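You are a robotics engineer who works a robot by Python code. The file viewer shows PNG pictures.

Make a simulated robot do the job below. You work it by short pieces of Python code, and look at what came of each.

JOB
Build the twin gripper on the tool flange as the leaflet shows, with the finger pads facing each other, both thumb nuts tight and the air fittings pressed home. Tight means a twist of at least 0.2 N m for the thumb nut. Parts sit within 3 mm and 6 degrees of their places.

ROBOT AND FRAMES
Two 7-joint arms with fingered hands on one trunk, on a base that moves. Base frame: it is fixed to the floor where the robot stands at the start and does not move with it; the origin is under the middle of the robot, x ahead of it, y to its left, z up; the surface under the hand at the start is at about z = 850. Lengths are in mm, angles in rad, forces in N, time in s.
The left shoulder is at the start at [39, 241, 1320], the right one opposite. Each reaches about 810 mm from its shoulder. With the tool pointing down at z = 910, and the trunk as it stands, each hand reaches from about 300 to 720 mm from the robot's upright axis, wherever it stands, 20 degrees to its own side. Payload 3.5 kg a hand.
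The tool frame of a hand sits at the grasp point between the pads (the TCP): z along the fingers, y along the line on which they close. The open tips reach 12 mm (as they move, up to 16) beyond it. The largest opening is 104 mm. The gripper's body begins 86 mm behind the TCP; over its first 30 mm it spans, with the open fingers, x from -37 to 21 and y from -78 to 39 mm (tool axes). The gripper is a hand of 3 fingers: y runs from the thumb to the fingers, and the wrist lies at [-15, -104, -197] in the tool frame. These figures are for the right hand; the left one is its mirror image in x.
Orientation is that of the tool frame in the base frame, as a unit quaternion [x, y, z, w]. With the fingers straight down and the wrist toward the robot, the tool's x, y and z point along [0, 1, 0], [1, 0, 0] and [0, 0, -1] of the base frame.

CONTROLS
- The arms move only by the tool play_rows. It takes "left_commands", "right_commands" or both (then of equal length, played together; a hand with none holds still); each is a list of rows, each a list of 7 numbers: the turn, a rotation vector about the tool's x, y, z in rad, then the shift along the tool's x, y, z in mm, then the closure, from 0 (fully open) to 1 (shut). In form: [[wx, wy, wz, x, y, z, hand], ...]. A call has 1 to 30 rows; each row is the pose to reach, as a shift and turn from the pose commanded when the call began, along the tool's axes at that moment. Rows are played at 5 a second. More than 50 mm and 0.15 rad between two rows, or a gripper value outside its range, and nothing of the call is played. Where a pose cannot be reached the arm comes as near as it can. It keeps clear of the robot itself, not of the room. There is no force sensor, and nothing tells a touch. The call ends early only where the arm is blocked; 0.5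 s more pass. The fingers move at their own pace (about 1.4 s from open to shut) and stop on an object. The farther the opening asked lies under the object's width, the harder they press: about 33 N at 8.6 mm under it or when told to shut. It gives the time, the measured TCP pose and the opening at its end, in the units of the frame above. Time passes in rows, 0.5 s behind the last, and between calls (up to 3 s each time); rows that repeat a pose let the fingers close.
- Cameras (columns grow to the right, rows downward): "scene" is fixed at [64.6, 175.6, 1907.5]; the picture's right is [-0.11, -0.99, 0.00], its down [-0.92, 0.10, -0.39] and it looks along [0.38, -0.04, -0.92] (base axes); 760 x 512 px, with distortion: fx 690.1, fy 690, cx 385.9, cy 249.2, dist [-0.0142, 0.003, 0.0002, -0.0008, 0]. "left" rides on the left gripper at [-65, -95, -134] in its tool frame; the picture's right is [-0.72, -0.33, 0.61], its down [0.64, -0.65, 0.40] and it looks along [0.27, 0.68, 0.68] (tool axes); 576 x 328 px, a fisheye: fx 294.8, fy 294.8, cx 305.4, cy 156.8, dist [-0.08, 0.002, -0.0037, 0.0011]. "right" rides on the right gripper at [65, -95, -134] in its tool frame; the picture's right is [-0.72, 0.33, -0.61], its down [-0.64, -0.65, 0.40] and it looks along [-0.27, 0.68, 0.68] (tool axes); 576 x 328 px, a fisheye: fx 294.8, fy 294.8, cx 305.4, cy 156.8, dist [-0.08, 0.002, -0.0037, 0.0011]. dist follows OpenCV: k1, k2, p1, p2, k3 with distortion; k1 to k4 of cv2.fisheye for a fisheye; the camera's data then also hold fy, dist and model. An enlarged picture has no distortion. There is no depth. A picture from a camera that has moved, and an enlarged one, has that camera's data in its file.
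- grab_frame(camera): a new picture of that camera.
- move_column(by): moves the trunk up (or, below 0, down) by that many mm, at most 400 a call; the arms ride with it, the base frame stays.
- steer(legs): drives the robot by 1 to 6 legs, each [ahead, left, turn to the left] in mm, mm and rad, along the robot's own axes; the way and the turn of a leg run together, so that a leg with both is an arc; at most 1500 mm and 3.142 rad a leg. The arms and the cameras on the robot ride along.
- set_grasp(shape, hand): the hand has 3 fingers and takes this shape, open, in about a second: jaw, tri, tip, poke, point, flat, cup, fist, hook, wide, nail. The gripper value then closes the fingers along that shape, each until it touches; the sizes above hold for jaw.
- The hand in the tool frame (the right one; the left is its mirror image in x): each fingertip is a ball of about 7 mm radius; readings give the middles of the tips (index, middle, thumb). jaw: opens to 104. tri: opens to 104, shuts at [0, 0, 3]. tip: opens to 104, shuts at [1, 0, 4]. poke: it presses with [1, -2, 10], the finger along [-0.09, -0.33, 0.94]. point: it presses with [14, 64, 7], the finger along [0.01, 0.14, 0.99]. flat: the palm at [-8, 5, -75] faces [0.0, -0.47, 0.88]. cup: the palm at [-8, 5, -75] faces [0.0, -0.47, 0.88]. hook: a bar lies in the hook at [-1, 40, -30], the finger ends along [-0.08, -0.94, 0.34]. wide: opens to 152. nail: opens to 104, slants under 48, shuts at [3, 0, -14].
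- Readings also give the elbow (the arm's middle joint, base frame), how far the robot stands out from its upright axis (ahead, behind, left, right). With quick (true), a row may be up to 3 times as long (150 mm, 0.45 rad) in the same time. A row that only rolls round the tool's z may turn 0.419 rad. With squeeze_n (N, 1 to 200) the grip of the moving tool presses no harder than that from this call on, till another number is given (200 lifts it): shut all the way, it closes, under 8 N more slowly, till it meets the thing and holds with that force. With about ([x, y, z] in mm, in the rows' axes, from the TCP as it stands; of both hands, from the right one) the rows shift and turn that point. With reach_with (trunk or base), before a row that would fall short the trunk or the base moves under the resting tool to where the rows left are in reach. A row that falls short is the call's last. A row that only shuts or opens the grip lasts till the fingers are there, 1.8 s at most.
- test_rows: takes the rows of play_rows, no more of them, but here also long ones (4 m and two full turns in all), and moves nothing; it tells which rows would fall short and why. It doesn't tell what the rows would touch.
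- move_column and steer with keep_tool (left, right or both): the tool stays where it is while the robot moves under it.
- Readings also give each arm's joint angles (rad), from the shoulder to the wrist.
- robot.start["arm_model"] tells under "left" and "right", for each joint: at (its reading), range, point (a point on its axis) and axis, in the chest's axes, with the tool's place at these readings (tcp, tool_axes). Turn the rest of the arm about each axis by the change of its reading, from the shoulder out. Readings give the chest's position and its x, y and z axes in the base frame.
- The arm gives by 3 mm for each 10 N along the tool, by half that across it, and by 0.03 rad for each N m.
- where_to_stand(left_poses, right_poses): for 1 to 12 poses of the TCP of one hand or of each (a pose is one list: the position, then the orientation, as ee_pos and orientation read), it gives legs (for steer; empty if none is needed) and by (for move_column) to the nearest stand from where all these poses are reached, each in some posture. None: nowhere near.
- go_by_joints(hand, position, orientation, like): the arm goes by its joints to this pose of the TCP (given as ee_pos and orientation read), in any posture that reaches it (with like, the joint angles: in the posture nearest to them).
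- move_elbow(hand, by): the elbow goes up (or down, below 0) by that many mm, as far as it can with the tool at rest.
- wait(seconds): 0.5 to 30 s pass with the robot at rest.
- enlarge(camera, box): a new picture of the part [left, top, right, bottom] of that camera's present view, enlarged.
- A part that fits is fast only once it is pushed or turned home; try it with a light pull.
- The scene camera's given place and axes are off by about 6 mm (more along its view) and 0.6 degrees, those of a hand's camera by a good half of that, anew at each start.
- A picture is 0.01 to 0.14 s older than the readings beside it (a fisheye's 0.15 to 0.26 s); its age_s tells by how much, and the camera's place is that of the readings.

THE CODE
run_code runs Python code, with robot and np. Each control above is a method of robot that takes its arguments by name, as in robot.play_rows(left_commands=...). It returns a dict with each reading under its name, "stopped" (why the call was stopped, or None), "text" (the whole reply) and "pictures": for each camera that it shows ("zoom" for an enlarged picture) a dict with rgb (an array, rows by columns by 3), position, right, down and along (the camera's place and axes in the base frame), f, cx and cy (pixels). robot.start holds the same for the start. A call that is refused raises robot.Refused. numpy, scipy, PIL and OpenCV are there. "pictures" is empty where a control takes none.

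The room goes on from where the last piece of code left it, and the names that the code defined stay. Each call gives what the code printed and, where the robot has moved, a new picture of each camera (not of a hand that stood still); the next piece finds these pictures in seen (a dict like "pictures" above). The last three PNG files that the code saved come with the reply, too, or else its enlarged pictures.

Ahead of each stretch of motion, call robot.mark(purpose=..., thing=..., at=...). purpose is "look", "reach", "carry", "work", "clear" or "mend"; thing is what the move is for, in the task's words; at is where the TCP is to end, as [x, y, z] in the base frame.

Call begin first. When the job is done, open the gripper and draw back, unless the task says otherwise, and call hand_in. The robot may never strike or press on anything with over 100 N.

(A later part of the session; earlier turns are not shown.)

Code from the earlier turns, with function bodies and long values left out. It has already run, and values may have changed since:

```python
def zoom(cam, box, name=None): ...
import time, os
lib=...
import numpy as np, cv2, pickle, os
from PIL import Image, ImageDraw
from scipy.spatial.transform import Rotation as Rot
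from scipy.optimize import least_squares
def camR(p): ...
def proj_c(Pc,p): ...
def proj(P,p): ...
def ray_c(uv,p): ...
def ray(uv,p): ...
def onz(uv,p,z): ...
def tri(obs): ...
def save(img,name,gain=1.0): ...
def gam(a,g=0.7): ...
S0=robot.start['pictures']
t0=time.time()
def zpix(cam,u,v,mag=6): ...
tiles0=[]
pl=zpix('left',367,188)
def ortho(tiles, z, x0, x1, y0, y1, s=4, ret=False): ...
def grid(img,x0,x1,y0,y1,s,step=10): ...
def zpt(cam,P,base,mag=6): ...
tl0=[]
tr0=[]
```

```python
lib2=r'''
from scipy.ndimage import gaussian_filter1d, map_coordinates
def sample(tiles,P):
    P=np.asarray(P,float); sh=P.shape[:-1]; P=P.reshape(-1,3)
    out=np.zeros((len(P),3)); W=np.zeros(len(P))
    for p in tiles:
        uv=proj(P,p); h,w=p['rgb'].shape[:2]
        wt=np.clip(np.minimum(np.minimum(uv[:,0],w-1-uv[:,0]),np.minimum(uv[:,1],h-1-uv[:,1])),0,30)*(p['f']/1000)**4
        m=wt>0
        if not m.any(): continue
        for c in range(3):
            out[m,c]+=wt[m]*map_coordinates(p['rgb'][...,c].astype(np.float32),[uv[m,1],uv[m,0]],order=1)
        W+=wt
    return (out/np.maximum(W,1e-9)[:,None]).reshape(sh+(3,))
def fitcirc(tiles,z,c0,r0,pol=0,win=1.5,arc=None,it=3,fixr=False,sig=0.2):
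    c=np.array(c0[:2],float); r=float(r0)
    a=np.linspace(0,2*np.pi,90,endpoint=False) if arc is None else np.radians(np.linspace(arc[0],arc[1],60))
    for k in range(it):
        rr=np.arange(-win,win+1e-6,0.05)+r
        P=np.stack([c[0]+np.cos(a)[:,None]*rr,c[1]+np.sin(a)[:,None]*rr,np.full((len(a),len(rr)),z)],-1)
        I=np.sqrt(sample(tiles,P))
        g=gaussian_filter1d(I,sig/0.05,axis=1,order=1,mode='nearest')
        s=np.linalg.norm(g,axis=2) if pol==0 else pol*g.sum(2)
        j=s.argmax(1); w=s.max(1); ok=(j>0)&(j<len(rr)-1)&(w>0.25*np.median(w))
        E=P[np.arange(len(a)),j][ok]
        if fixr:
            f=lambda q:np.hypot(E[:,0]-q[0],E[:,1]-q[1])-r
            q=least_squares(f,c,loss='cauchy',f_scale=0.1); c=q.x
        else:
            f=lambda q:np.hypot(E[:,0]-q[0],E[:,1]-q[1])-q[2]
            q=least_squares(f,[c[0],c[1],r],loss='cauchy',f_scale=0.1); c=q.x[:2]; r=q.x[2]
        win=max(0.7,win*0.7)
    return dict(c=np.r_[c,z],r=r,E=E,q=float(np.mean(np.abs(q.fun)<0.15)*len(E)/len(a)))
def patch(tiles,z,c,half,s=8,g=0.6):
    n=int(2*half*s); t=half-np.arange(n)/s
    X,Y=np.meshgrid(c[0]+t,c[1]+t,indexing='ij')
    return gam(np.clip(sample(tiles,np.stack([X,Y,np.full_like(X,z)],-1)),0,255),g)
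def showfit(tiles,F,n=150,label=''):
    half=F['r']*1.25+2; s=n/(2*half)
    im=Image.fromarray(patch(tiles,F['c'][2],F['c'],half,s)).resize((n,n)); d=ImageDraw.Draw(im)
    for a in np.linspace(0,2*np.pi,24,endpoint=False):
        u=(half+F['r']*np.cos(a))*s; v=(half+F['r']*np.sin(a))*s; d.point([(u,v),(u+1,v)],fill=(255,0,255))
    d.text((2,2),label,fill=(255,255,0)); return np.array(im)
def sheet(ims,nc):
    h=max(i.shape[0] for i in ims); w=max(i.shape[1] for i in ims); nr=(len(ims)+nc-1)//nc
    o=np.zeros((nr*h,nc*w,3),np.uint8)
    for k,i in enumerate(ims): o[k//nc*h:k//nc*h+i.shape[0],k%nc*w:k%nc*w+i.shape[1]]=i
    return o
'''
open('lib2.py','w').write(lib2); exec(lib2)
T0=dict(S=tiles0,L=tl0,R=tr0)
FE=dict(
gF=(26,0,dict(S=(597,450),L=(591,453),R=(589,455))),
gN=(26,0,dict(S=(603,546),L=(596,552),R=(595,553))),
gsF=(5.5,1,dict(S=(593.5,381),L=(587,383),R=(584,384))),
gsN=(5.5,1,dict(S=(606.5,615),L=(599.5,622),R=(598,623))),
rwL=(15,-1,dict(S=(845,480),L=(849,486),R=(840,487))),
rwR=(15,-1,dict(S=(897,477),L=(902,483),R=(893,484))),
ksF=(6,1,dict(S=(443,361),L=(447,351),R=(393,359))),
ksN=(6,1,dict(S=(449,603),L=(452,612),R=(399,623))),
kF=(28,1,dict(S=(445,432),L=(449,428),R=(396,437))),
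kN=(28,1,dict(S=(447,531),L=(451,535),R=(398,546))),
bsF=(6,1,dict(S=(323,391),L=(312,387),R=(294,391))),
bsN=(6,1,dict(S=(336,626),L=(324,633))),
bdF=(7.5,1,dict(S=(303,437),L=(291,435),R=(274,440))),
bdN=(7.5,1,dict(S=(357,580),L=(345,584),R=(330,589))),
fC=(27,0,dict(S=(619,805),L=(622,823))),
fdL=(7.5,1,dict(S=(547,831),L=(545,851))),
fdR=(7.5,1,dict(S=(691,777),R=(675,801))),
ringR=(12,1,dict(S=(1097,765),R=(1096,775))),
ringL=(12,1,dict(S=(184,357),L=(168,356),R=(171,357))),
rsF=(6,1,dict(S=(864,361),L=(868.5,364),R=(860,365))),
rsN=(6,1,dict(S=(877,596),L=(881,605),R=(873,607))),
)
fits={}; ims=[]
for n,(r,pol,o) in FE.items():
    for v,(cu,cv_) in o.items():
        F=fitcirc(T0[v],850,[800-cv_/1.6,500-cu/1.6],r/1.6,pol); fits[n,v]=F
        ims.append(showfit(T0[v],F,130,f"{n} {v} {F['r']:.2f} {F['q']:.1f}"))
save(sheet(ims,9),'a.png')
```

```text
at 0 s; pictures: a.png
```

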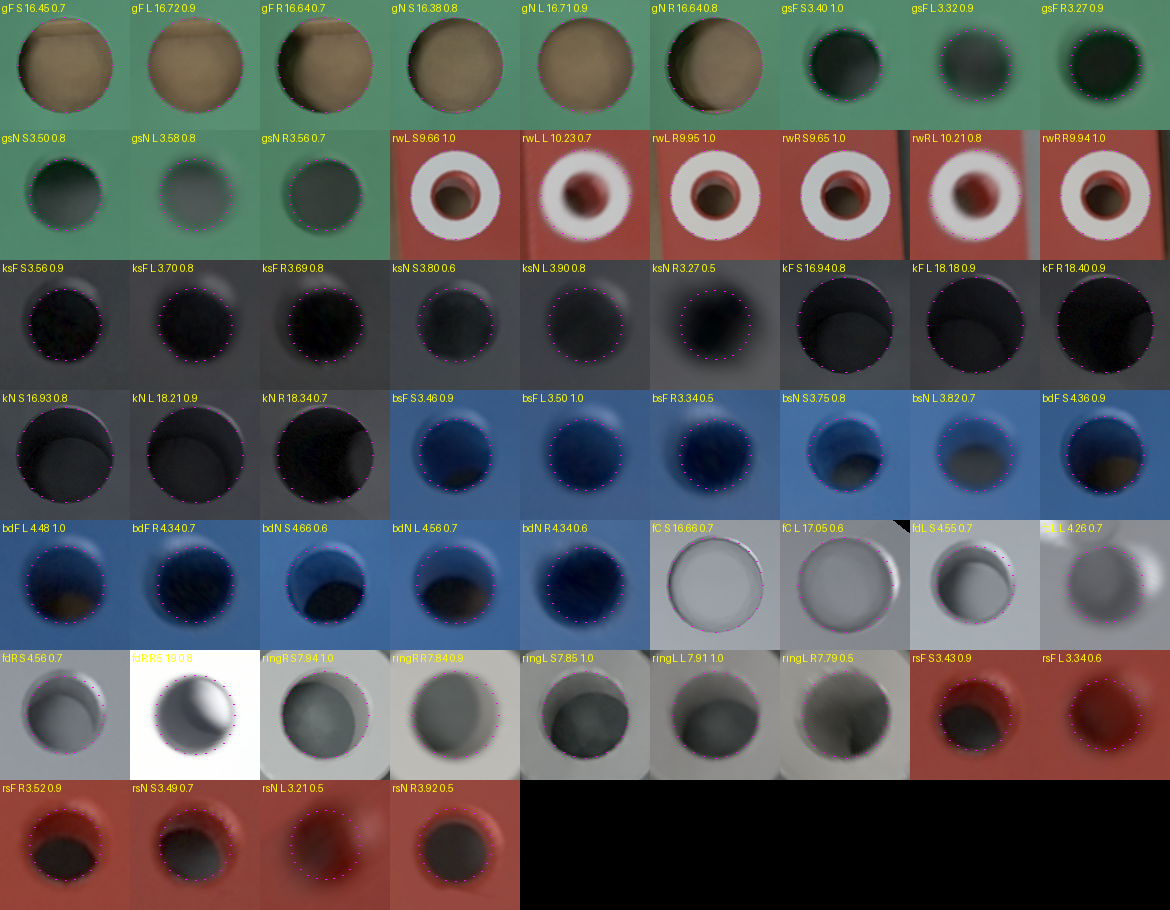

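```python
MAN=dict(
scr1=dict(S=(451,777),L=(438,787)),scr2=dict(S=(455,863),L=(443,875)),scr3=dict(S=(780,757),R=(775,769)),scr4=dict(S=(785,844),R=(780,857)),
ysF=dict(S=(730,363),L=(737,363),R=(718,366)),ysN=dict(S=(744,600),L=(750,609),R=(733,613)),
bush=dict(S=(167,245),L=(151,237),R=(143,238)),nutL=dict(S=(304,146),L=(292,138)),nutR=dict(S=(1052,355),L=(1060,358),R=(1052,360)),
pistLt=dict(S=(183,716),L=(161,728)),pistRt=dict(S=(1004,747),R=(1002,773)),dow1=dict(S=(155,835),L=(131,848)),dow2=dict(S=(212,831),L=(192,845)),
fit1=dict(S=(266,825),L=(251,842)),fit2=dict(S=(325,821),L=(313,839)),studR=dict(S=(755,766),R=(692,863)),
leafL=dict(S=(391,322),L=(378,324),R=(385,324)),leafR=dict(S=(1060,278),L=(1054,286),R=(1060,284)))
OBS=[]  # (name, view, dir in cam frame, sigma mm)
VIEW={v:dict(cam=c,pos=np.array(S0[c]['position'],float),R=camR(S0[c])) for v,c in dict(S='scene',L='left',R='right').items()}
def addobs(n,v,P,sig):
    V=VIEW[v]; d=V['R'].T@(np.array(P)-V['pos']); OBS.append((n,v,d/np.linalg.norm(d),sig))
for (n,v),F in fits.items(): addobs(n,v,F['c'],0.15 if F['r']>7 else 0.3)
for n,o in MAN.items():
    for v,(cu,cv_) in o.items(): addobs(n,v,[800-cv_/1.6,500-cu/1.6,850],0.8)
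def bundle(verbose=True):
    names=sorted(set(o[0] for o in OBS)); ix={n:i for i,n in enumerate(names)}
    cams=['scene','left','right']
    X0=[]
    for n in names:
        A=np.zeros((3,3)); b=np.zeros(3)
        for o in OBS:
            if o[0]==n:
                V=VIEW[o[1]]; d=V['R']@o[2]; M=np.eye(3)-np.outer(d,d); A+=M; b+=M@V['pos']
        X0.append(np.linalg.solve(A,b))
    def f(q):
        C=q[:18].reshape(3,6); X=q[18:].reshape(-1,3); r=[]
        for n,v,d,s in OBS:
            V=VIEW[v]; c=C[cams.index(V['cam'])]
            R=V['R']@Rot.from_rotvec(c[3:]/1000).as_matrix(); p=V['pos']+V['R']@c[:3]
            r.append(np.cross(X[ix[n]]-p,R@d)/s)
        pri=np.array([[4,4,8,7,7,7],[2,2,4,4,4,4],[2,2,4,4,4,4]])
        return np.r_[np.ravel(r),(C/pri).ravel()]
    q=least_squares(f,np.r_[np.zeros(18),np.ravel(X0)],loss='soft_l1',f_scale=2)
    cov=np.linalg.inv(q.jac.T@q.jac); sd=np.sqrt(np.diag(cov))
    C=q.x[:18].reshape(3,6); X=q.x[18:].reshape(-1,3)
    print(C); print(sd[:18].reshape(3,6)); print('rms',np.sqrt(np.mean(q.fun**2)))
    for n in names: print(n,X[ix[n]],sd[18:].reshape(-1,3)[ix[n]])
    return dict(zip(cams,C)),dict(zip(names,X))
CAL,PT=bundle()
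```

```text
[[  1.73  -0.19 -15.79  -2.6   -5.04   7.33]
 [  2.75   0.05  -0.16   2.1   -1.55  -3.  ]
 [ -0.66  -2.76  -1.17  -4.21  -0.55  -0.02]]
[[2.59 2.58 6.77 2.75 2.71 2.76]
 [2.13 1.72 2.68 2.84 2.79 2.74]
 [1.77 2.02 3.05 2.9  3.   2.71]]
rms 0.28050115393551556
bdF [518.57 315.27 867.05] [3.49 2.67 5.17]
bdN [429.7  282.75 866.75] [2.91 2.43 5.13]
bsF [547.5  302.71 867.11] [3.7  2.61 5.17]
bsN [400.52 295.35 867.12] [2.88 2.5  5.81]
bush [643.73 400.93 859.82] [4.66 3.47 5.52]
dow1 [271.51 409.96 865.52] [2.6  3.49 6.45]
dow2 [273.51 373.7  866.23] [2.58 3.16 6.49]
fC [286.89 119.5  871.69] [2.44 1.99 4.99]
fdL [270.39 164.05 871.54] [2.44 2.   5.06]
fdR [303.12  74.9  872.85] [2.47 2.08 5.02]
fit1 [275.73 338.33 872.79] [2.55 2.85 6.41]
fit2 [277.66 301.63 874.32] [2.53 2.58 6.27]
gF [513.46 131.4  856.62] [3.41 2.05 5.16]
gN [453.07 128.24 856.39] [3.03 2.02 5.14]
gsF [556.53 133.71 857.08] [3.74 2.08 5.21]
gsN [409.59 126.11 856.52] [2.8  2.01 5.14]
kF [510.27 225.36 891.05] [3.36 2.15 4.85]
kN [449.82 224.17 890.86] [2.97 2.12 4.84]
ksF [553.54 226.2  891.24] [3.68 2.19 4.89]
ksN [406.22 223.61 891.71] [2.74 2.1  4.84]
leafL [598.11 261.4  849.75] [4.19 2.49 5.51]
leafR [ 622.54 -161.52  849.73] [4.57 3.91 5.78]
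nutL [704.49 314.79 859.67] [5.87 2.89 6.63]
nutR [ 569.1  -152.48  861.23] [4.11 3.79 5.65]
pistLt [342.34 389.4  878.02] [2.9  3.48 8.19]
pistRt [ 319.81 -117.06  877.37] [2.67 3.34 5.74]
ringL [576.24 392.72 852.28] [3.99 3.29 5.39]
ringR [ 314.41 -183.22  851.55] [2.69 3.75 5.21]
rsF [565.66 -35.56 861.49] [3.87 2.74 5.27]
rsN [418.95 -43.19 861.25] [2.9  2.71 5.17]
rwL [491.38 -23.34 862.02] [3.31 2.6  5.17]
rwR [493.09 -55.55 862.08] [3.34 2.82 5.2 ]
scr1 [308.68 224.56 855.17] [2.58 2.23 6.26]
scr2 [254.47 221.97 856.49] [2.53 2.23 5.93]
scr3 [319.65  17.42 856.8 ] [2.6  2.39 5.72]
scr4 [265.12  14.48 856.11] [2.57 2.42 5.58]
studR [290.48  46.25 955.34] [2.43 2.15 4.62]
ysF [561.02  49.37 869.93] [3.87 2.32 5.31]
ysN [414.53  41.11 868.87] [2.88 2.27 5.23]
at 0 s; pictures: none, as the robot has not moved
```

```python
ST=robot.start
def pose(st,h): return np.array(st[h+'_ee_pos'],float),Rot.from_quat(st[h+'_orientation']).as_matrix()
def tips(st,h):
    p,R=pose(st,h); return p+np.array(st[h+'_fingertips'])@R.T
def drawballs(pic,Ps,r=7,col=(255,0,255),g=0.6):
    im=Image.fromarray(gam(pic['rgb'],g)); d=ImageDraw.Draw(im)
    for P in np.atleast_2d(Ps):
        v=P-pic['position']; v=v/np.linalg.norm(v); a=np.cross(v,[0.3,0.2,1]); a/=np.linalg.norm(a); b=np.cross(v,a)
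        t=np.linspace(0,2*np.pi,48,endpoint=False)
        for u in proj(P+r*(np.cos(t)[:,None]*a+np.sin(t)[:,None]*b),pic): d.point([tuple(u),(u[0]+1,u[1])],fill=col)
    return np.array(im)
ims=[];ims2=[]; TZ={}
for h in ['left','right']:
    tp=tips(ST,h)
    for k,P in enumerate([tp[:2].mean(0),tp[2]]):
        z=zpt(h,P,S0); TZ[h,k]=z; ims.append(drawballs(z,tp))
        z=zpt('scene',P,S0); TZ['s'+h,k]=z; ims2.append(drawballs(z,tp))
save(sheet(ims,2),'a.png'); save(sheet(ims2,2),'b.png')
```

```text
at 0 s; pictures: a.png, b.png
```

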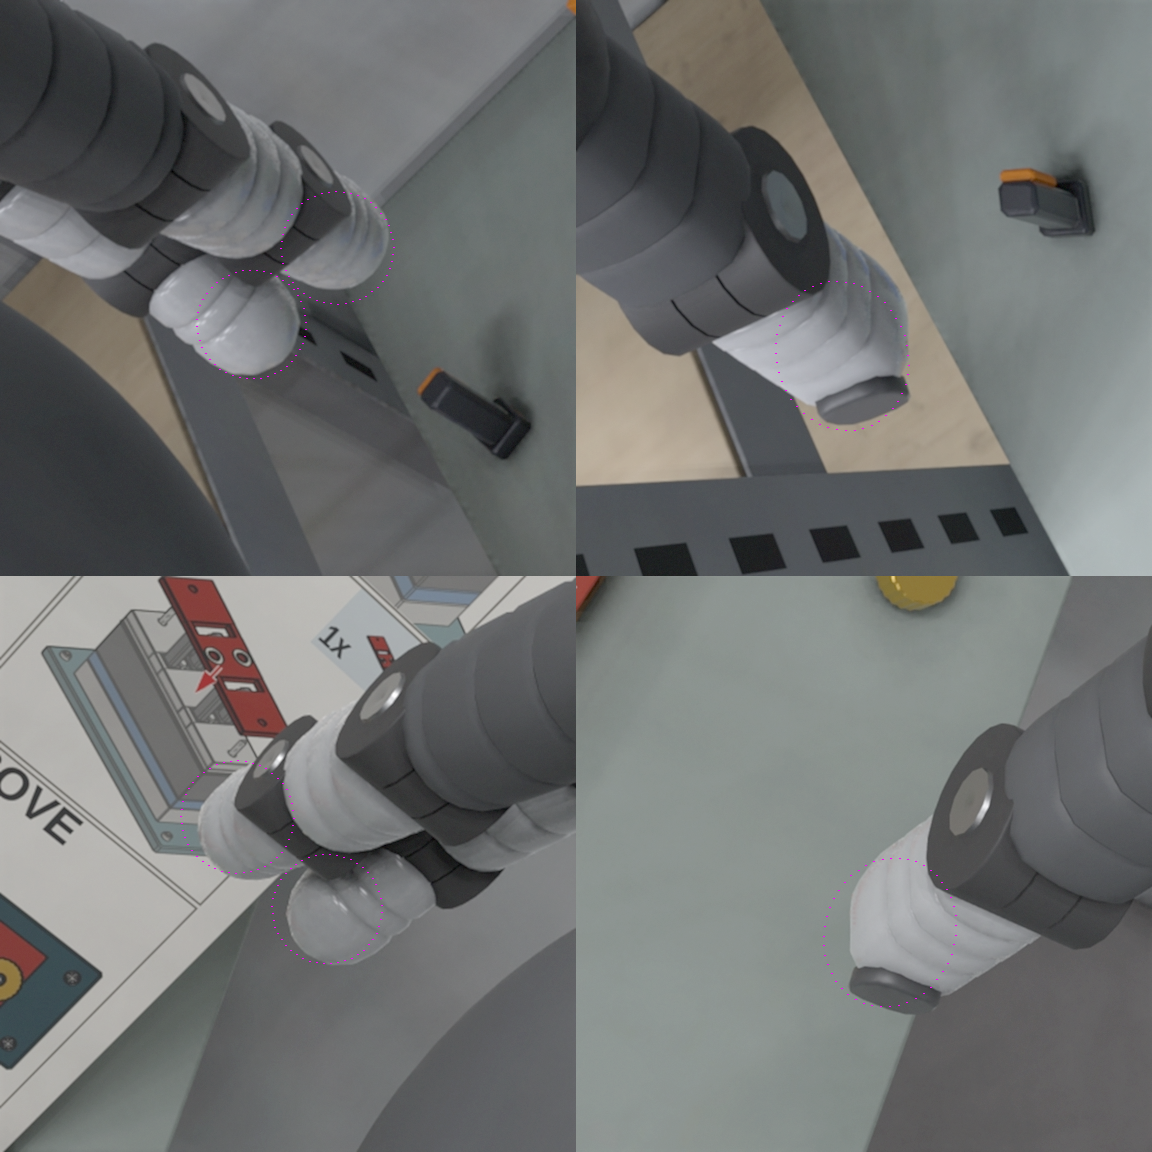

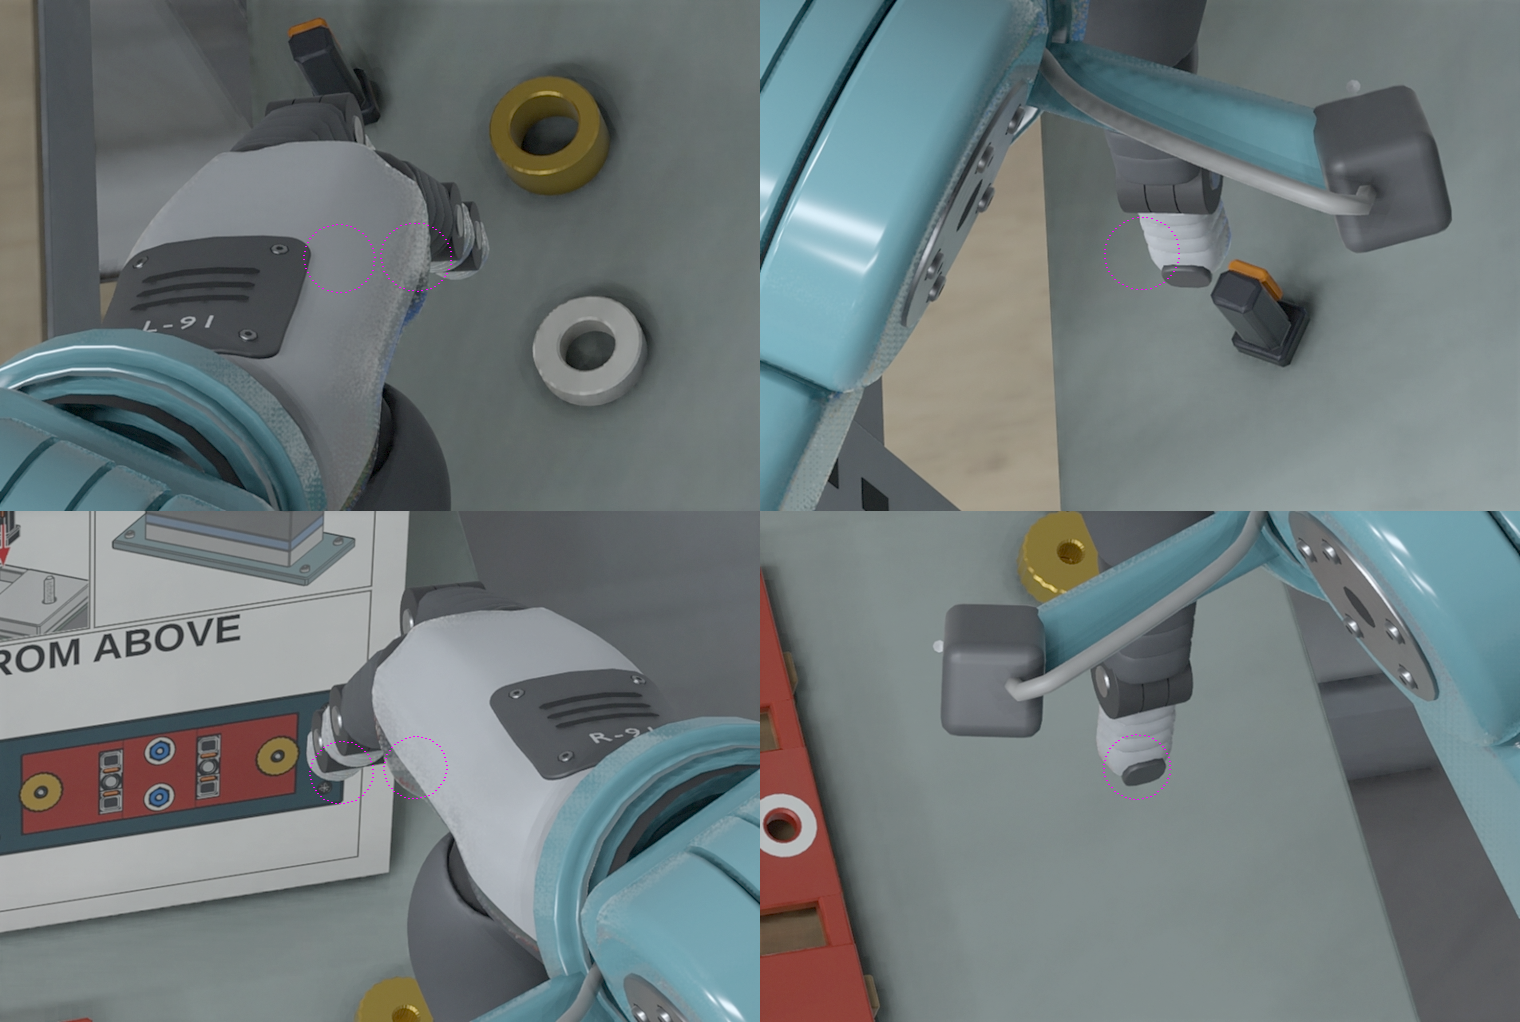

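```python
R0=np.array([[0,1,0],[1,0,0],[0,0,-1.]])
def Ry(deg): return Rot.from_euler('z',deg,degrees=True).as_matrix()@R0
def yaw_of(R): return np.degrees(np.arctan2(R[1,1],R[0,1]))
def q7(p,yaw): return list(map(float,p))+list(Rot.from_matrix(Ry(yaw)).as_quat())
CMD={h:(pose(ST,h)[0],R0.copy()) for h in ['left','right']}
def row(h,p,R,g):
    p0,Rc=CMD[h]
    return [float(v) for v in list(Rot.from_matrix(Rc.T@R).as_rotvec())+list(Rc.T@(np.array(p)-p0))+[g]]
def test(h,wps):
    r=robot.test_rows(**{h+'_commands':[row(h,p,Ry(y),0) for p,y in wps]}); return r
t0=time.time()
r=test('left',[([287,164,950],-45),([287,164,885],-45)]); print(r, time.time()-t0)
r=test('left',[([287,120,950],0),([287,120,885],0)]); print(r['text'])
r=test('left',[([287,120,950],-90),([287,120,885],-90)]); print(r['text'])
r=test('right',[([287,120,950],0),([287,120,885],0)]); print(r['text'])
r=test('left',[([755,345,950],-30),([755,345,880],-30)]); print(r['text'])
print(robot.where_to_stand(left_poses=[q7([287,120,880],0),q7([287,120,1000],0),q7([287,120,950],-90),q7([272,410,865],-45),q7([475,300,862],-88),q7([644,401,858],-20)],right_poses=[q7([287,120,880],0),q7([287,120,1000],0),q7([490,-40,860],92),q7([314,-183,852],45),q7([569,-152,858],20)]))
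```

```text
{'stopped': None, 'text': 'every row is in reach\nleft fingertips at the last pose, as now bent (base frame): [[323.0, 118.0, 883.0], [336.0, 129.0, 882.0], [245.0, 205.0, 884.0]]', 'every row is in reach': '', 'left fingertips at the last pose, as now bent (base frame)': [[323.0, 118.0, 883.0], [336.0, 129.0, 882.0], [245.0, 205.0, 884.0]], 'pictures': {}} 0.23662328720092773
left hand would fall short: row 1, 2 (row 1: joint 4 at its end (1 is at the shoulder); short by 233.0 mm and 0.0 rad; another posture of the arm reaches the last pose; with reach_with the robot looks for a place from which the rows are in reach)
left fingertips at the last pose, as now bent (base frame): [[345.0, 113.0, 883.0], [346.0, 130.0, 882.0], [228.0, 119.0, 884.0]]
every row is in reach
left fingertips at the last pose, as now bent (base frame): [[281.0, 61.0, 883.0], [298.0, 60.0, 882.0], [287.0, 178.0, 884.0]]
right hand would fall short: row 1 (row 1: the arm would meet the robot's body; short by 41.0 mm and 0.0 rad; another posture of the arm reaches the last pose; with reach_with the robot looks for a place from which the rows are in reach)
right fingertips at the last pose, as now bent (base frame): [[345.0, 127.0, 882.0], [346.0, 110.0, 881.0], [228.0, 121.0, 883.0]]
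left hand would fall short: row 1, 2 (row 1: the arm is stretched; short by 92.0 mm and 0.105 rad; the last pose is in reach with the trunk moved by -250.0 mm; with reach_with the robot looks for a place from which the rows are in reach)
left fingertips at the last pose, as now bent (base frame): [[802.0, 310.0, 878.0], [811.0, 324.0, 877.0], [704.0, 373.0, 879.0]]
{'stopped': None, 'text': 'legs: [[-75.0, 75.0, 0.0]]\nby: -200.0', 'legs': [[-75.0, 75.0, 0.0]], 'by': -200.0, 'pictures': {}}
at 0 s; pictures: scene
```

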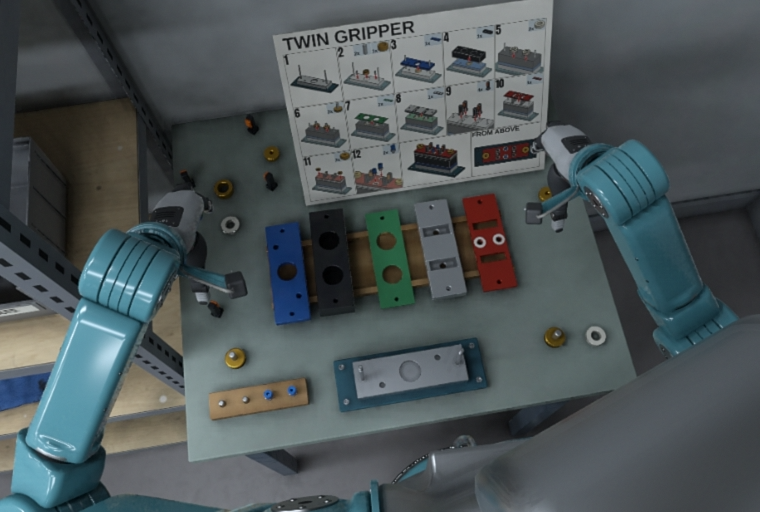

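```python
save(cv2.resize(gam(S0['left']['rgb']),None,fx=2,fy=2,interpolation=cv2.INTER_CUBIC),'a.png')
save(cv2.resize(gam(S0['scene']['rgb']),None,fx=2,fy=2,interpolation=cv2.INTER_CUBIC),'b.png')
def az(uv,p):
    d=ray(uv,p); return np.degrees(np.arctan2(d[:,1],d[:,0]))
print(az([(0,200),(180,365),(0,250),(185,395)],S0['scene']), az([(65,0),(165,140),(100,0),(172,130)],S0['scene']))
print(az([(2,487),(430,466),(100,570),(480,545)],TZ['left',1]))
```

```text
[45.09 46.26 49.5  50.78] [26.87 25.01 23.93 23.58]
[68.99 69.18 73.62 75.64]
at 0 s; pictures: a.png, b.png
```

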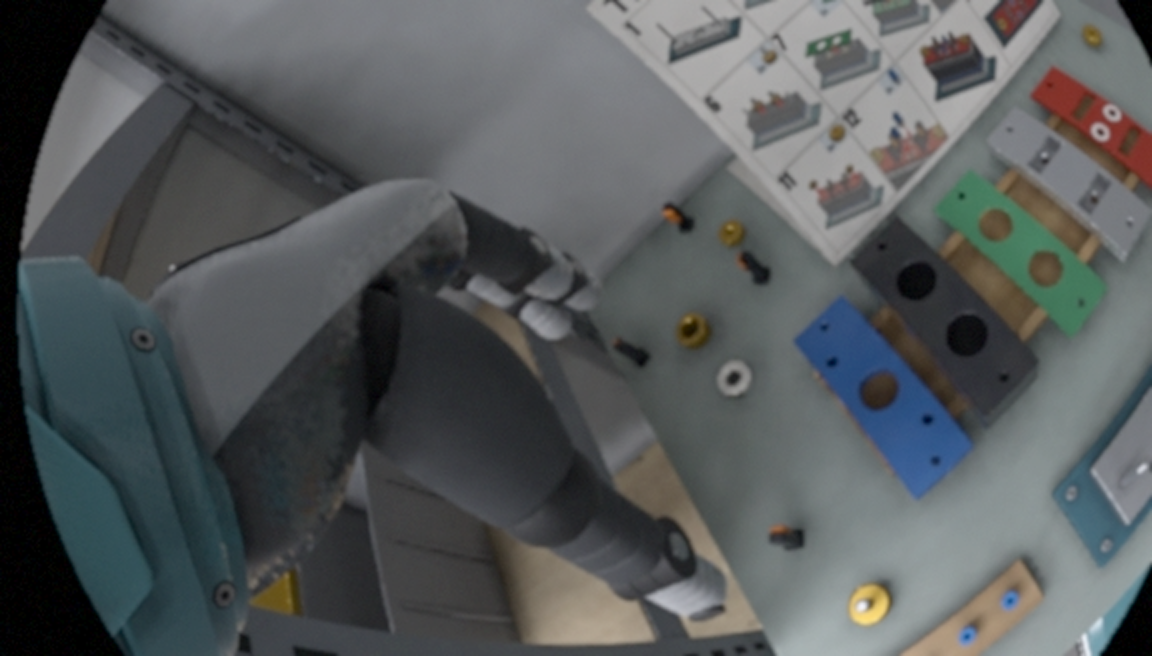

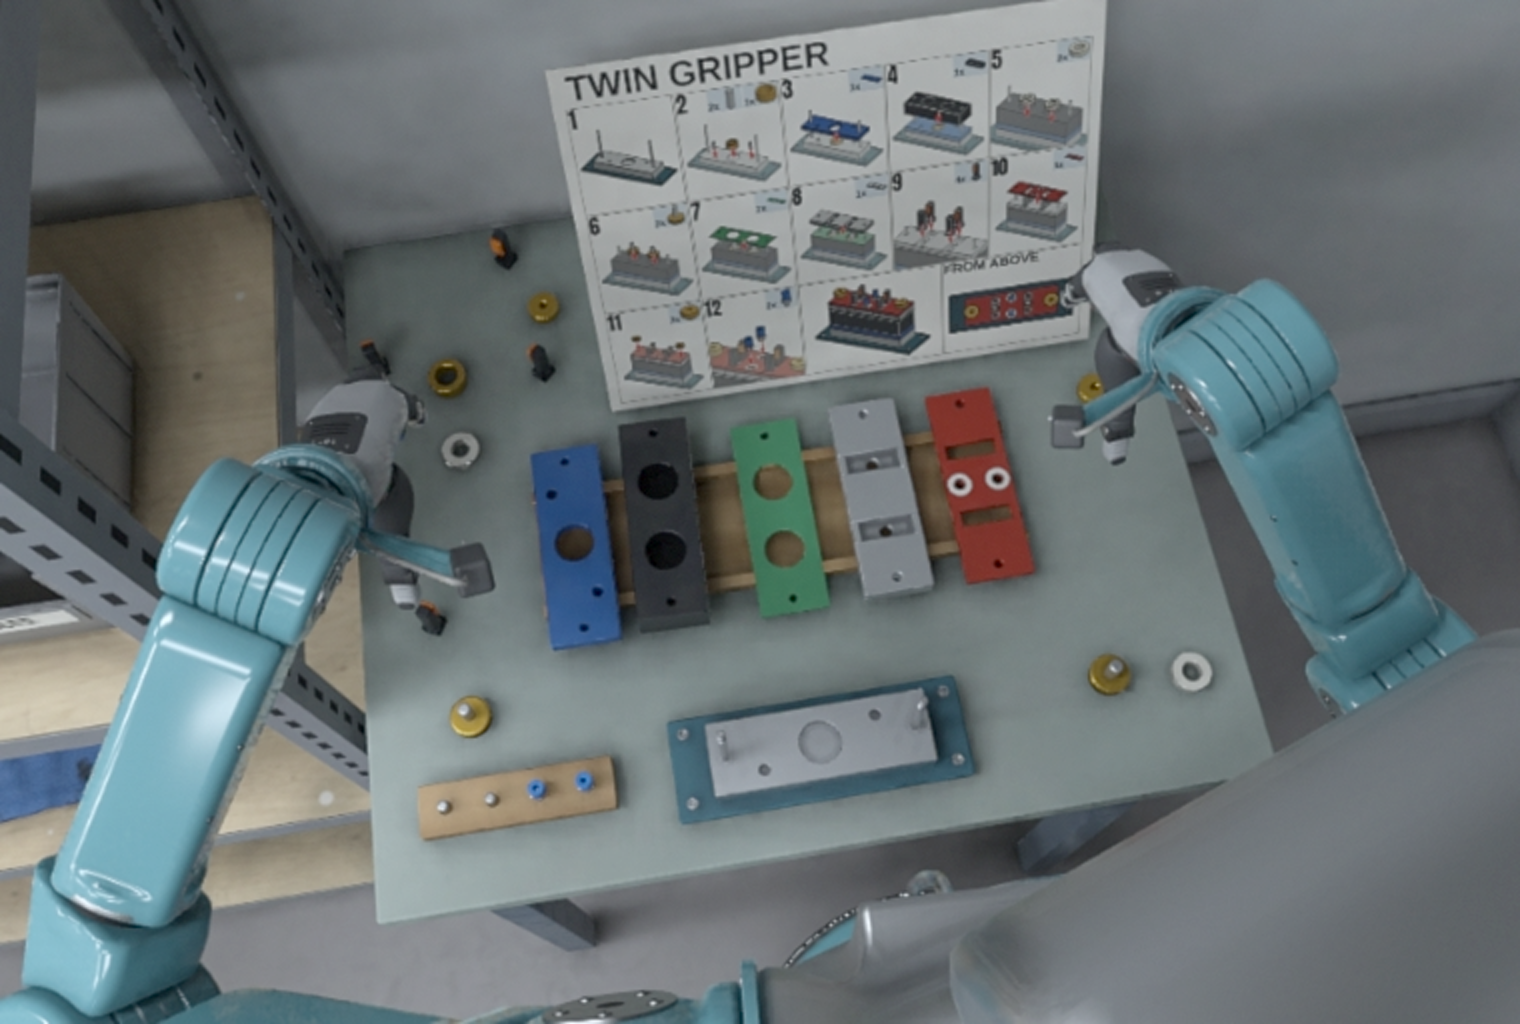

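```python
def ok(h,wps):
    t=test(h,wps)['text']
    if t.startswith('every'): return '.'
    s=t.split('\n')[0]
    c='B' if 'body' in s else 'S' if 'stretched' in s else s.split('joint ')[1][0] if 'joint ' in s else '?'
    return c
yaws=list(range(-135,106,15))
print(' '*22,' '.join('%4d'%y for y in yaws))
for h,sg in [('left',1),('right',-1)]:
  for dx in [340,390,440]:
    for dy in ([80,20,-40] if h=='left' else [60,0]):
        out=[]
        for y in yaws:
            y0=-30*sg
            out.append(ok(h,[([430,150*sg,1020],y0),([dx,dy,1000],y0),([dx,dy,1000],y*sg),([dx,dy,880],y*sg)]))
        print('%6s %4d %4d      '%(h,dx,dy),' '.join('%4s'%o for o in out))
```

```text
-135 -120 -105  -90  -75  -60  -45  -30  -15    0   15   30   45   60   75   90  105
  left  340   80          .    .    .    .    .    .    .    .    .    .    .    B    B    B    B    B    B
  left  340   20          .    .    .    .    .    .    .    .    .    .    .    B    B    B    B    B    B
  left  340  -40          .    .    .    .    .    .    .    .    .    .    B    B    B    B    B    B    B
  left  390   80          .    .    .    .    .    .    .    .    .    .    .    .    B    B    B    B    B
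  left  390   20          .    .    .    .    .    .    .    .    .    .    .    B    B    B    B    B    B
  left  390  -40          .    .    .    .    .    .    .    .    .    .    ?    ?    ?    ?    ?    ?    ?
  left  440   80          .    .    .    .    .    .    .    .    .    .    .    .    .    B    B    B    B
  left  440   20          .    .    .    .    .    .    .    .    .    .    .    ?    ?    ?    ?    ?    ?
  left  440  -40          .    .    .    .    .    .    .    .    .    ?    ?    ?    ?    ?    ?    ?    ?
 right  340   60          .    .    .    .    .    .    .    .    .    .    .    .    .    .    .    6    6
 right  340    0          .    .    .    .    .    .    .    .    .    .    .    .    .    .    6    6    6
 right  390   60          .    .    .    .    .    .    .    .    .    .    .    .    .    .    2    2    2
 right  390    0          .    .    .    .    .    .    .    .    .    .    .    .    .    .    .    6    6
 right  440   60          S    .    .    .    .    .    .    .    .    .    .    .    .    .    2    2    2
 right  440    0          .    .    .    .    .    .    .    .    .    .    .    .    .    .    .    .    2
at 0 s; pictures: scene
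```

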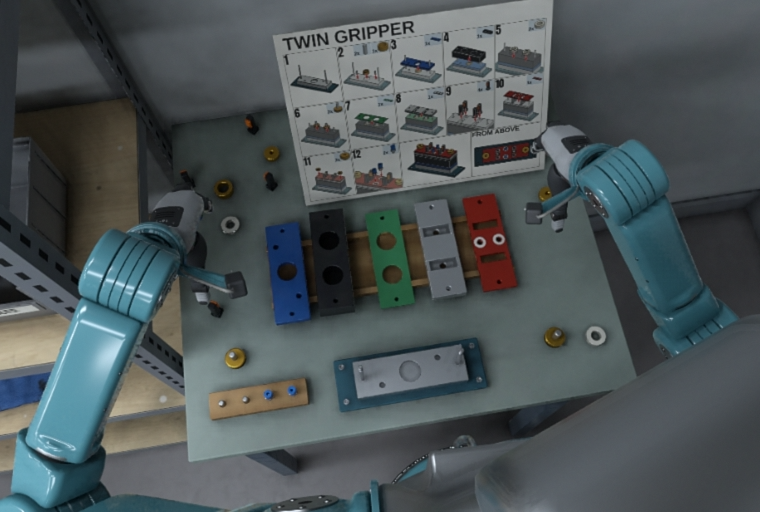

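```python
def trial(off):
    o=np.array(off,float)
    def T(h,wps): return ok(h,[(np.array(p)+o,y) for p,y in wps])
    L0=([400,330,1050],0); Rr=([400,-100,1050],20)
    res={}
    res['dow']=T('left',[L0,([272,410,950],-20),([272,410,862],-20),([272,410,1000],-20),([270,164,1000],-20),([270,164,880],-20),([303,75,880],-20)])
    res['bush']=T('left',[L0,([644,401,920],0),([644,401,855],0)])
    res['ringL']=T('left',[L0,([576,393,920],0),([576,393,855],0)])
    res['blue']=T('left',[L0,([474,299,950],-87),([474,299,862],-87),([474,299,1000],-87),([287,120,1000],3),([287,120,880],3)])
    res['greenL']=T('left',[L0,([483,130,950],-87),([483,130,858],-87),([483,130,1000],-87),([287,120,1000],3),([287,120,920],3)])
    res['greenR']=T('right',[Rr,([483,130,950],93),([483,130,858],93),([483,130,1000],93),([287,120,1000],3),([287,120,920],3)])
    res['red']=T('right',[Rr,([492,-40,950],93),([492,-40,858],93),([492,-40,1020],93),([287,120,1020],3),([287,120,920],3)])
    res['ringR']=T('right',[Rr,([314,-183,950],20),([314,-183,852],20)])
    res['nutR']=T('right',[Rr,([569,-152,950],20),([569,-152,852],20)])
    res['f4']=T('left',[L0,([420,412,950],55),([420,412,880],55),([420,412,1020],55),([300,150,1020],-87),([300,150,965],-87)])
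    res['f2']=T('left',[L0,([640,318,950],-40),([640,318,880],-40)])
    res['f3']=T('left',[L0,([658,460,950],15),([658,460,880],15)])
    res['nutL']=T('left',[L0,([704,315,950],0),([704,315,860],0)])
    res['f1']=T('left',[L0,([755,345,950],-45),([755,345,880],-45)])
    print(off,res)
for off in [(60,-40,0),(60,-40,100),(40,-40,100),(40,-70,150),(20,-70,150),(60,-70,200)]: trial(off)
```

```text
(60, -40, 0) {'dow': '4', 'bush': 'S', 'ringL': '.', 'blue': '.', 'greenL': '.', 'greenR': 'S', 'red': 'S', 'ringR': '.', 'nutR': '.', 'f4': '.', 'f2': 'S', 'f3': 'S', 'nutL': 'S', 'f1': 'S'}
(60, -40, 100) {'dow': '4', 'bush': 'S', 'ringL': '.', 'blue': '.', 'greenL': '.', 'greenR': 'S', 'red': '.', 'ringR': '.', 'nutR': '.', 'f4': '.', 'f2': 'S', 'f3': 'S', 'nutL': 'S', 'f1': 'S'}
(40, -40, 100) {'dow': '4', 'bush': '.', 'ringL': '.', 'blue': '.', 'greenL': '.', 'greenR': '.', 'red': '.', 'ringR': '.', 'nutR': '.', 'f4': '.', 'f2': 'S', 'f3': 'S', 'nutL': 'S', 'f1': 'S'}
(40, -70, 150) {'dow': '4', 'bush': '.', 'ringL': '.', 'blue': '.', 'greenL': '.', 'greenR': '.', 'red': '.', 'ringR': '4', 'nutR': '.', 'f4': '.', 'f2': '.', 'f3': '.', 'nutL': 'S', 'f1': 'S'}
(20, -70, 150) {'dow': '4', 'bush': '.', 'ringL': '.', 'blue': 'B', 'greenL': 'B', 'greenR': 'B', 'red': 'B', 'ringR': '4', 'nutR': '.', 'f4': '.', 'f2': '.', 'f3': '.', 'nutL': 'S', 'f1': 'S'}
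(60, -70, 200) {'dow': '4', 'bush': '.', 'ringL': '.', 'blue': '.', 'greenL': '.', 'greenR': '.', 'red': '.', 'ringR': '.', 'nutR': '.', 'f4': '.', 'f2': 'S', 'f3': 'S', 'nutL': 'S', 'f1': 'S'}
at 0 s; pictures: scene
```

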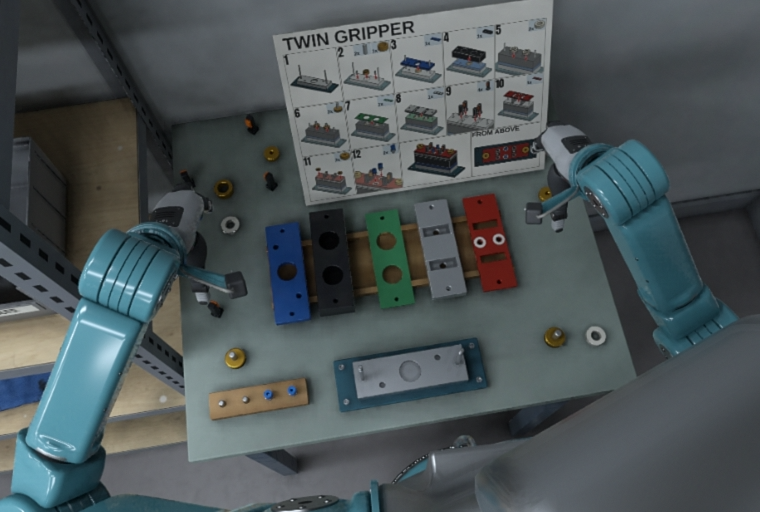

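```python
LOG=[]
def upd(r,show=True):
    global ST
    ST=r; LOG.append({k:v for k,v in r.items() if k!='pictures'})
    if r.get('stopped'): print('STOPPED:',r['stopped'])
    if show: print(r['text'])
    return r
robot.mark(purpose='reach',thing='first dowel (take a stand for the build)',at=[272,410,900])
r=upd(robot.steer(legs=[[-70,45,0]]))
print(r['pictures'].keys())
```

```text
time: 1.4
left_ee_pos: [329.2, 412.4, 1146.7]
left_orientation: [0.707, 0.707, 0.0, -0.001]
left_finger_gap: 103.6
left_shape: jaw
left_fingertips: [[-5.9, 57.6, 2.7], [10.3, 59.8, 4.4], [0.7, -58.7, 1.3]]
left_joint angles: [0.283, 1.075, 0.141, 2.285, 1.026, -1.639, 0.553]
left_elbow: [27.9, 550.7, 1190.5]
right_ee_pos: [394.1, -37.5, 1097.1]
right_orientation: [0.707, 0.708, -0.001, 0.0]
right_finger_gap: 103.4
right_shape: jaw
right_fingertips: [[5.9, 58.2, 2.8], [-11.6, 58.6, 4.4], [-0.2, -58.4, 2.3]]
right_joint angles: [0.658, 0.026, -0.532, 2.044, 0.002, -1.995, 0.532]
right_elbow: [162.1, -186.1, 1087.2]
trunk travel left (down, up): [-415.0, 339.0]
robot x, y, heading: [-76.4, 46.9, -0.001]
stands out: [541.0, 240.0, 585.0, 303.0]
chest position: [-51.4, 45.1, 1321.3]
chest axes: [[0.9986, 0.0001, -0.0533], [-0.0001, 1.0, -0.0002], [0.0533, 0.0002, 0.9986]]
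dict_keys([])
at 1 s; pictures: scene, right, left
```

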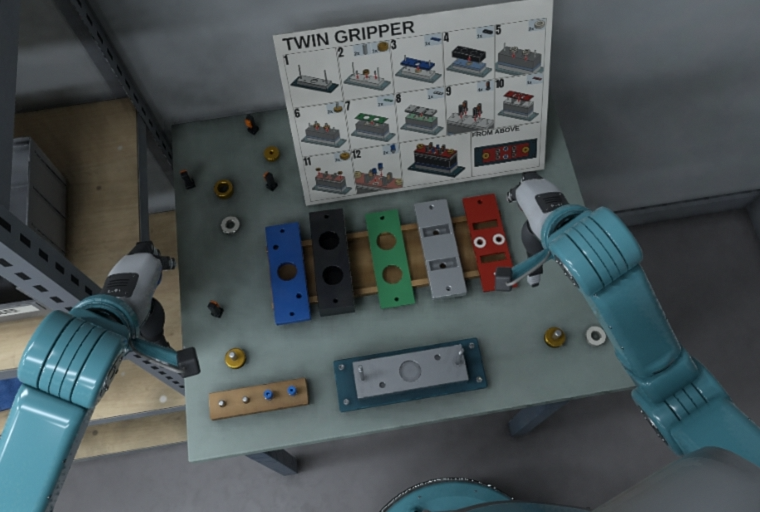

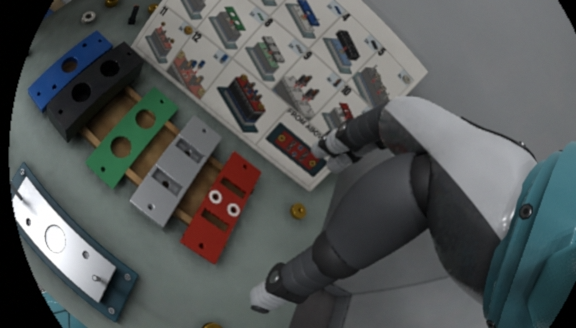

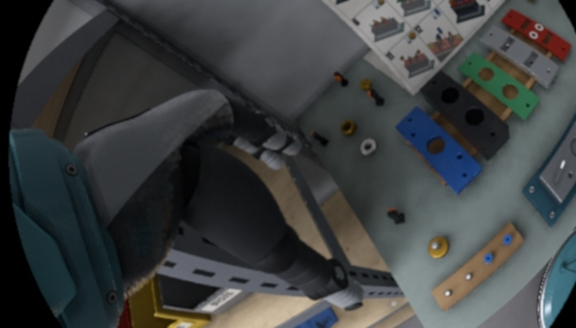

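```python
lib3=r'''
CAMS=['scene','left','right']
def vpose(v):
    V=VIEW[v]; c=CAL[V['cam']]; e=V.get('e',np.zeros(6))
    R=Rot.from_rotvec(e[3:]/1000).as_matrix()@V['R']@Rot.from_rotvec(c[3:]/1000).as_matrix()
    return V['pos']+V['R']@c[:3]+e[:3],R
def cor(p,v):
    pos,R=vpose(v); q=dict(p); q['position']=pos; q['right'],q['down'],q['along']=R.T; return q
def newview(cam,name=None):
    p=robot.grab_frame(camera=cam)['pictures'][cam]
    if cam=='scene':
        VIEW['S']['base']=p; VIEW['S']['tiles']=[]; return 'S'
    name=name or cam[0].upper()+str(len(VIEW))
    VIEW[name]=dict(cam=cam,pos=np.array(p['position'],float),R=camR(p),base=p,tiles=[],st={k:x for k,x in ST.items() if k not in('pictures','arm_model')})
    return name
def inview(v,P,m=6):
    V=VIEW[v]; b=cor(V['base'],v); uv=proj(P,b)[0]; H,W=b['rgb'].shape[:2]
    d=camR(b).T@(np.array(P)-b['position']); ang=np.degrees(np.arccos(d[2]/np.linalg.norm(d)))
    return m<uv[0]<W-m and m<uv[1]<H-m and ang<58
def shot(v,P,half=None,keep=True):
    V=VIEW[v]; cam=V['cam']; b=cor(V['base'],v); uv=proj(P,b)[0]; H,W=b['rgb'].shape[:2]
    dist=np.linalg.norm(np.array(P)-b['position'])
    w=W/6.
    if half: w=max(w,2*half/dist*b['f']*(1.49 if cam=='scene' else 1))
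    h=w*H/W if cam=='scene' else w
    w=min(w,W); h=min(h,H)
    l=int(round(np.clip(uv[0]-w/2,0,W-w))); t=int(round(np.clip(uv[1]-h/2,0,H-h)))
    z=robot.enlarge(camera=cam,box=[l,t,min(W,int(round(l+w))),min(H,int(round(t+h)))])['pictures']['zoom']
    if keep: V['tiles'].append(z)
    return cor(z,v)
def covered(v,P,r):
    Q=np.array(P)+np.array([[r,0,0],[-r,0,0],[0,r,0],[0,-r,0]])
    for z in VIEW[v]['tiles']:
        uv=proj(Q,cor(z,v)); h,w=z['rgb'].shape[:2]
        if (uv>8).all() and (uv[:,0]<w-8).all() and (uv[:,1]<h-8).all(): return True
    return False
def ctiles(v): return [cor(z,v) for z in VIEW[v]['tiles']]
def need(v,P,r):
    if not covered(v,P,r): shot(v,P,half=r*1.1)
def addo(n,v,P,sig):
    pos,R=vpose(v); d=R.T@(np.array(P)-pos)
    OBS[:]=[o for o in OBS if not(o[0]==n and o[1]==v)]
    OBS.append((n,v,d/np.linalg.norm(d),sig))
def observe(v,names,win=2.0,qmin=0.5,add=True,n=120):
    ims=[]
    for nm in names:
        P=PT[nm]; f=FEAT[nm]
        if not inview(v,P): continue
        need(v,P,f['r']+3); T=ctiles(v)
        try:
            F=fitcirc(T,P[2],P,f['r'],f['pol'],win=min(win,f['r']*0.7),it=4,arc=f.get('arc'))
        except Exception as e: continue
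        good=F['q']>=qmin and abs(F['r']-f['r'])<0.3+0.015*f['r'] and np.linalg.norm(F['c']-P)<win*2
        if good and add: addo(nm,v,F['c'],f.get('sig',0.12 if f['r']>7 else 0.25))
        d=F['c']-P
        if not good: F=dict(F,c=P,r=f['r'])
        ims.append(showfit(T,F,n,f"{'' if good else 'X '}{nm} {d[0]:.1f},{d[1]:.1f}\n{F['r']-f['r']:.2f} q{F['q']:.1f}"))
    return ims
SV=np.array([0.3,0.3,0.3,1.2,1.2,1.2])
def bundle(show=(),free=True):
    cnt={}
    for o in OBS: cnt[o[0]]=cnt.get(o[0],0)+1
    names=sorted(n for n in cnt if cnt[n]>=2 or n in PRI); ix={n:i for i,n in enumerate(names)}
    O=[o for o in OBS if o[0] in ix]
    vs=sorted(set(o[1] for o in O)); iv={v:i for i,v in enumerate(vs)}
    pi=np.array([ix[o[0]] for o in O]); vi=np.array([iv[o[1]] for o in O]); D=np.array([o[2] for o in O]); sg=np.array([o[3] for o in O])
    VR=np.array([VIEW[v]['R'] for v in vs]); VP=np.array([VIEW[v]['pos'] for v in vs]); ci=np.array([CAMS.index(VIEW[v]['cam']) for v in vs])
    A=np.cross(D,[0.6,0.8,0]); A/=np.linalg.norm(A,axis=1)[:,None]; B=np.cross(D,A)
    nv=len(vs); pri=np.array([[4,4,9,7,7,7],[2.2,2.2,3,4,4,4],[2.2,2.2,3,4,4,4]])
    sv=np.array([SV*(1e-2 if v=='S' else 1) for v in vs])
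    ef=np.array([o[0] in PRI for o in O])
    def f(q):
        C=q[:18].reshape(3,6); E=q[18:18+6*nv].reshape(-1,6); X=q[18+6*nv:].reshape(-1,3)
        R=Rot.from_rotvec(E[:,3:]/1000).as_matrix()@VR@Rot.from_rotvec(C[ci,3:]/1000).as_matrix()
        p=VP+np.einsum('nij,nj->ni',VR,C[ci,:3])+E[:,:3]
        xc=np.einsum('nji,nj->ni',R[vi],X[pi]-p[vi])
        r=np.r_[(xc*A).sum(1)/sg,(xc*B).sum(1)/sg]
        r=np.sign(r)*np.sqrt(8*(np.sqrt(1+r*r/4)-1)+1e-18)
        # pose noise is about the TCP
        ex=[(X[ix[n]]-PRI[n][0])/PRI[n][1] for n in PRI if n in ix]
        ex2=[g(dict(zip(CAMS,C)),lambda n:X[ix[n]]) for g in EXTRA]
        return np.r_[r,(C/pri).ravel(),(E/sv).ravel(),np.ravel(ex),np.concatenate([np.ravel(e) for e in ex2]) if ex2 else []]
    q0=np.r_[np.ravel([CAL[c] for c in CAMS]),np.ravel([VIEW[v].get('e',np.zeros(6)) for v in vs]),np.ravel([PT[n] for n in names])]
    q=least_squares(f,q0,max_nfev=15)
    sd=np.sqrt(np.diag(np.linalg.inv(q.jac.T@q.jac)))
    C=q.x[:18].reshape(3,6); E=q.x[18:18+6*nv].reshape(-1,6); X=q.x[18+6*nv:].reshape(-1,3); sX=sd[18+6*nv:].reshape(-1,3)
    for c,x in zip(CAMS,C): CAL[c]=x
    for v,e in zip(vs,E): VIEW[v]['e']=e
    for n,x in zip(names,X): PT[n]=x
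    for k,c in enumerate(CAMS): print(c,C[k],'+-',sd[6*k:6*k+6])
    r=q.fun[:2*len(O)].reshape(2,-1); rn=np.hypot(*r)
    print('rms',round(np.sqrt(np.mean(r**2)),2),'big:',[(O[i][0],O[i][1],round(rn[i],1)) for i in np.where(rn>3)[0]])
    for v in vs[::-1]:
        if v in list(VIEW)[-3:]: print(v,VIEW[v]['e'])
    for n in show: print(n,PT[n],sX[ix[n]] if n in ix else '')
PRI={}; EXTRA=[]
'''
open('lib3.py','w').write(lib3); exec(lib3)
for v,t,c in [('S',tiles0,'scene'),('L',tl0,'left'),('R',tr0,'right')]: VIEW[v]['tiles']=list(t); VIEW[v]['base']=S0[c]
FEAT={}
for n,(r,pol,o) in FE.items():
    F=fits[n,'S']; zc=VIEW['S']['pos'][2]+14
    FEAT[n]=dict(r=F['r']*(zc-PT[n][2])/(zc-850),pol=pol)
print({n:round(f['r'],2) for n,f in FEAT.items()})
ims=[]
for h in ['left','right']:
    v=newview(h); print(v); ims+=observe(v,list(FEAT))
save(sheet(ims,10),'a.png')
bundle(['fC','fdL','fdR','gF','ringL','ringR'])
```

```text
{'gF': np.float64(16.35), 'gN': np.float64(16.28), 'gsF': np.float64(3.37), 'gsN': np.float64(3.47), 'rwL': np.float64(9.55), 'rwR': np.float64(9.55), 'ksF': np.float64(3.42), 'ksN': np.float64(3.65), 'kF': np.float64(16.29), 'kN': np.float64(16.28), 'bsF': np.float64(3.41), 'bsN': np.float64(3.69), 'bdF': np.float64(4.29), 'bdN': np.float64(4.59), 'fC': np.float64(16.32), 'fdL': np.float64(4.46), 'fdR': np.float64(4.46), 'ringR': np.float64(7.93), 'ringL': np.float64(7.83), 'rsF': np.float64(3.39), 'rsN': np.float64(3.46)}
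L3
R4
scene [  3.65  -0.77 -24.11  -3.72  -7.25   6.42] +- [2.3  2.41 3.62 2.5  2.43 2.36]
left [ 1.39  1.21  1.17 -0.79 -1.81 -1.8 ] +- [1.63 1.63 2.01 2.4  2.53 2.41]
right [-0.18 -1.72  0.58 -5.61 -1.65 -1.1 ] +- [1.67 1.6  2.09 2.48 2.42 2.47]
rms 0.31 big: []
R4 [-0.11 -0.12 -0.05 -0.32  1.22 -0.58]
R [ 0.13  0.14  0.06  0.18 -0.74  0.4 ]
L3 [ 0.35  0.1  -0.35  0.95 -0.43 -0.08]
fC [286.08 119.38 865.68] [2.05 1.86 2.73]
fdL [269.25 164.55 866.11] [2.04 1.86 2.8 ]
fdR [302.63  74.48 867.38] [2.07 1.9  2.82]
gF [515.52 131.94 850.36] [2.4  1.93 2.81]
ringL [579.1  396.94 845.46] [2.63 2.23 2.99]
ringR [ 314.18 -186.68  845.94] [2.25 2.5  2.9 ]
at 1 s; pictures: a.png
```

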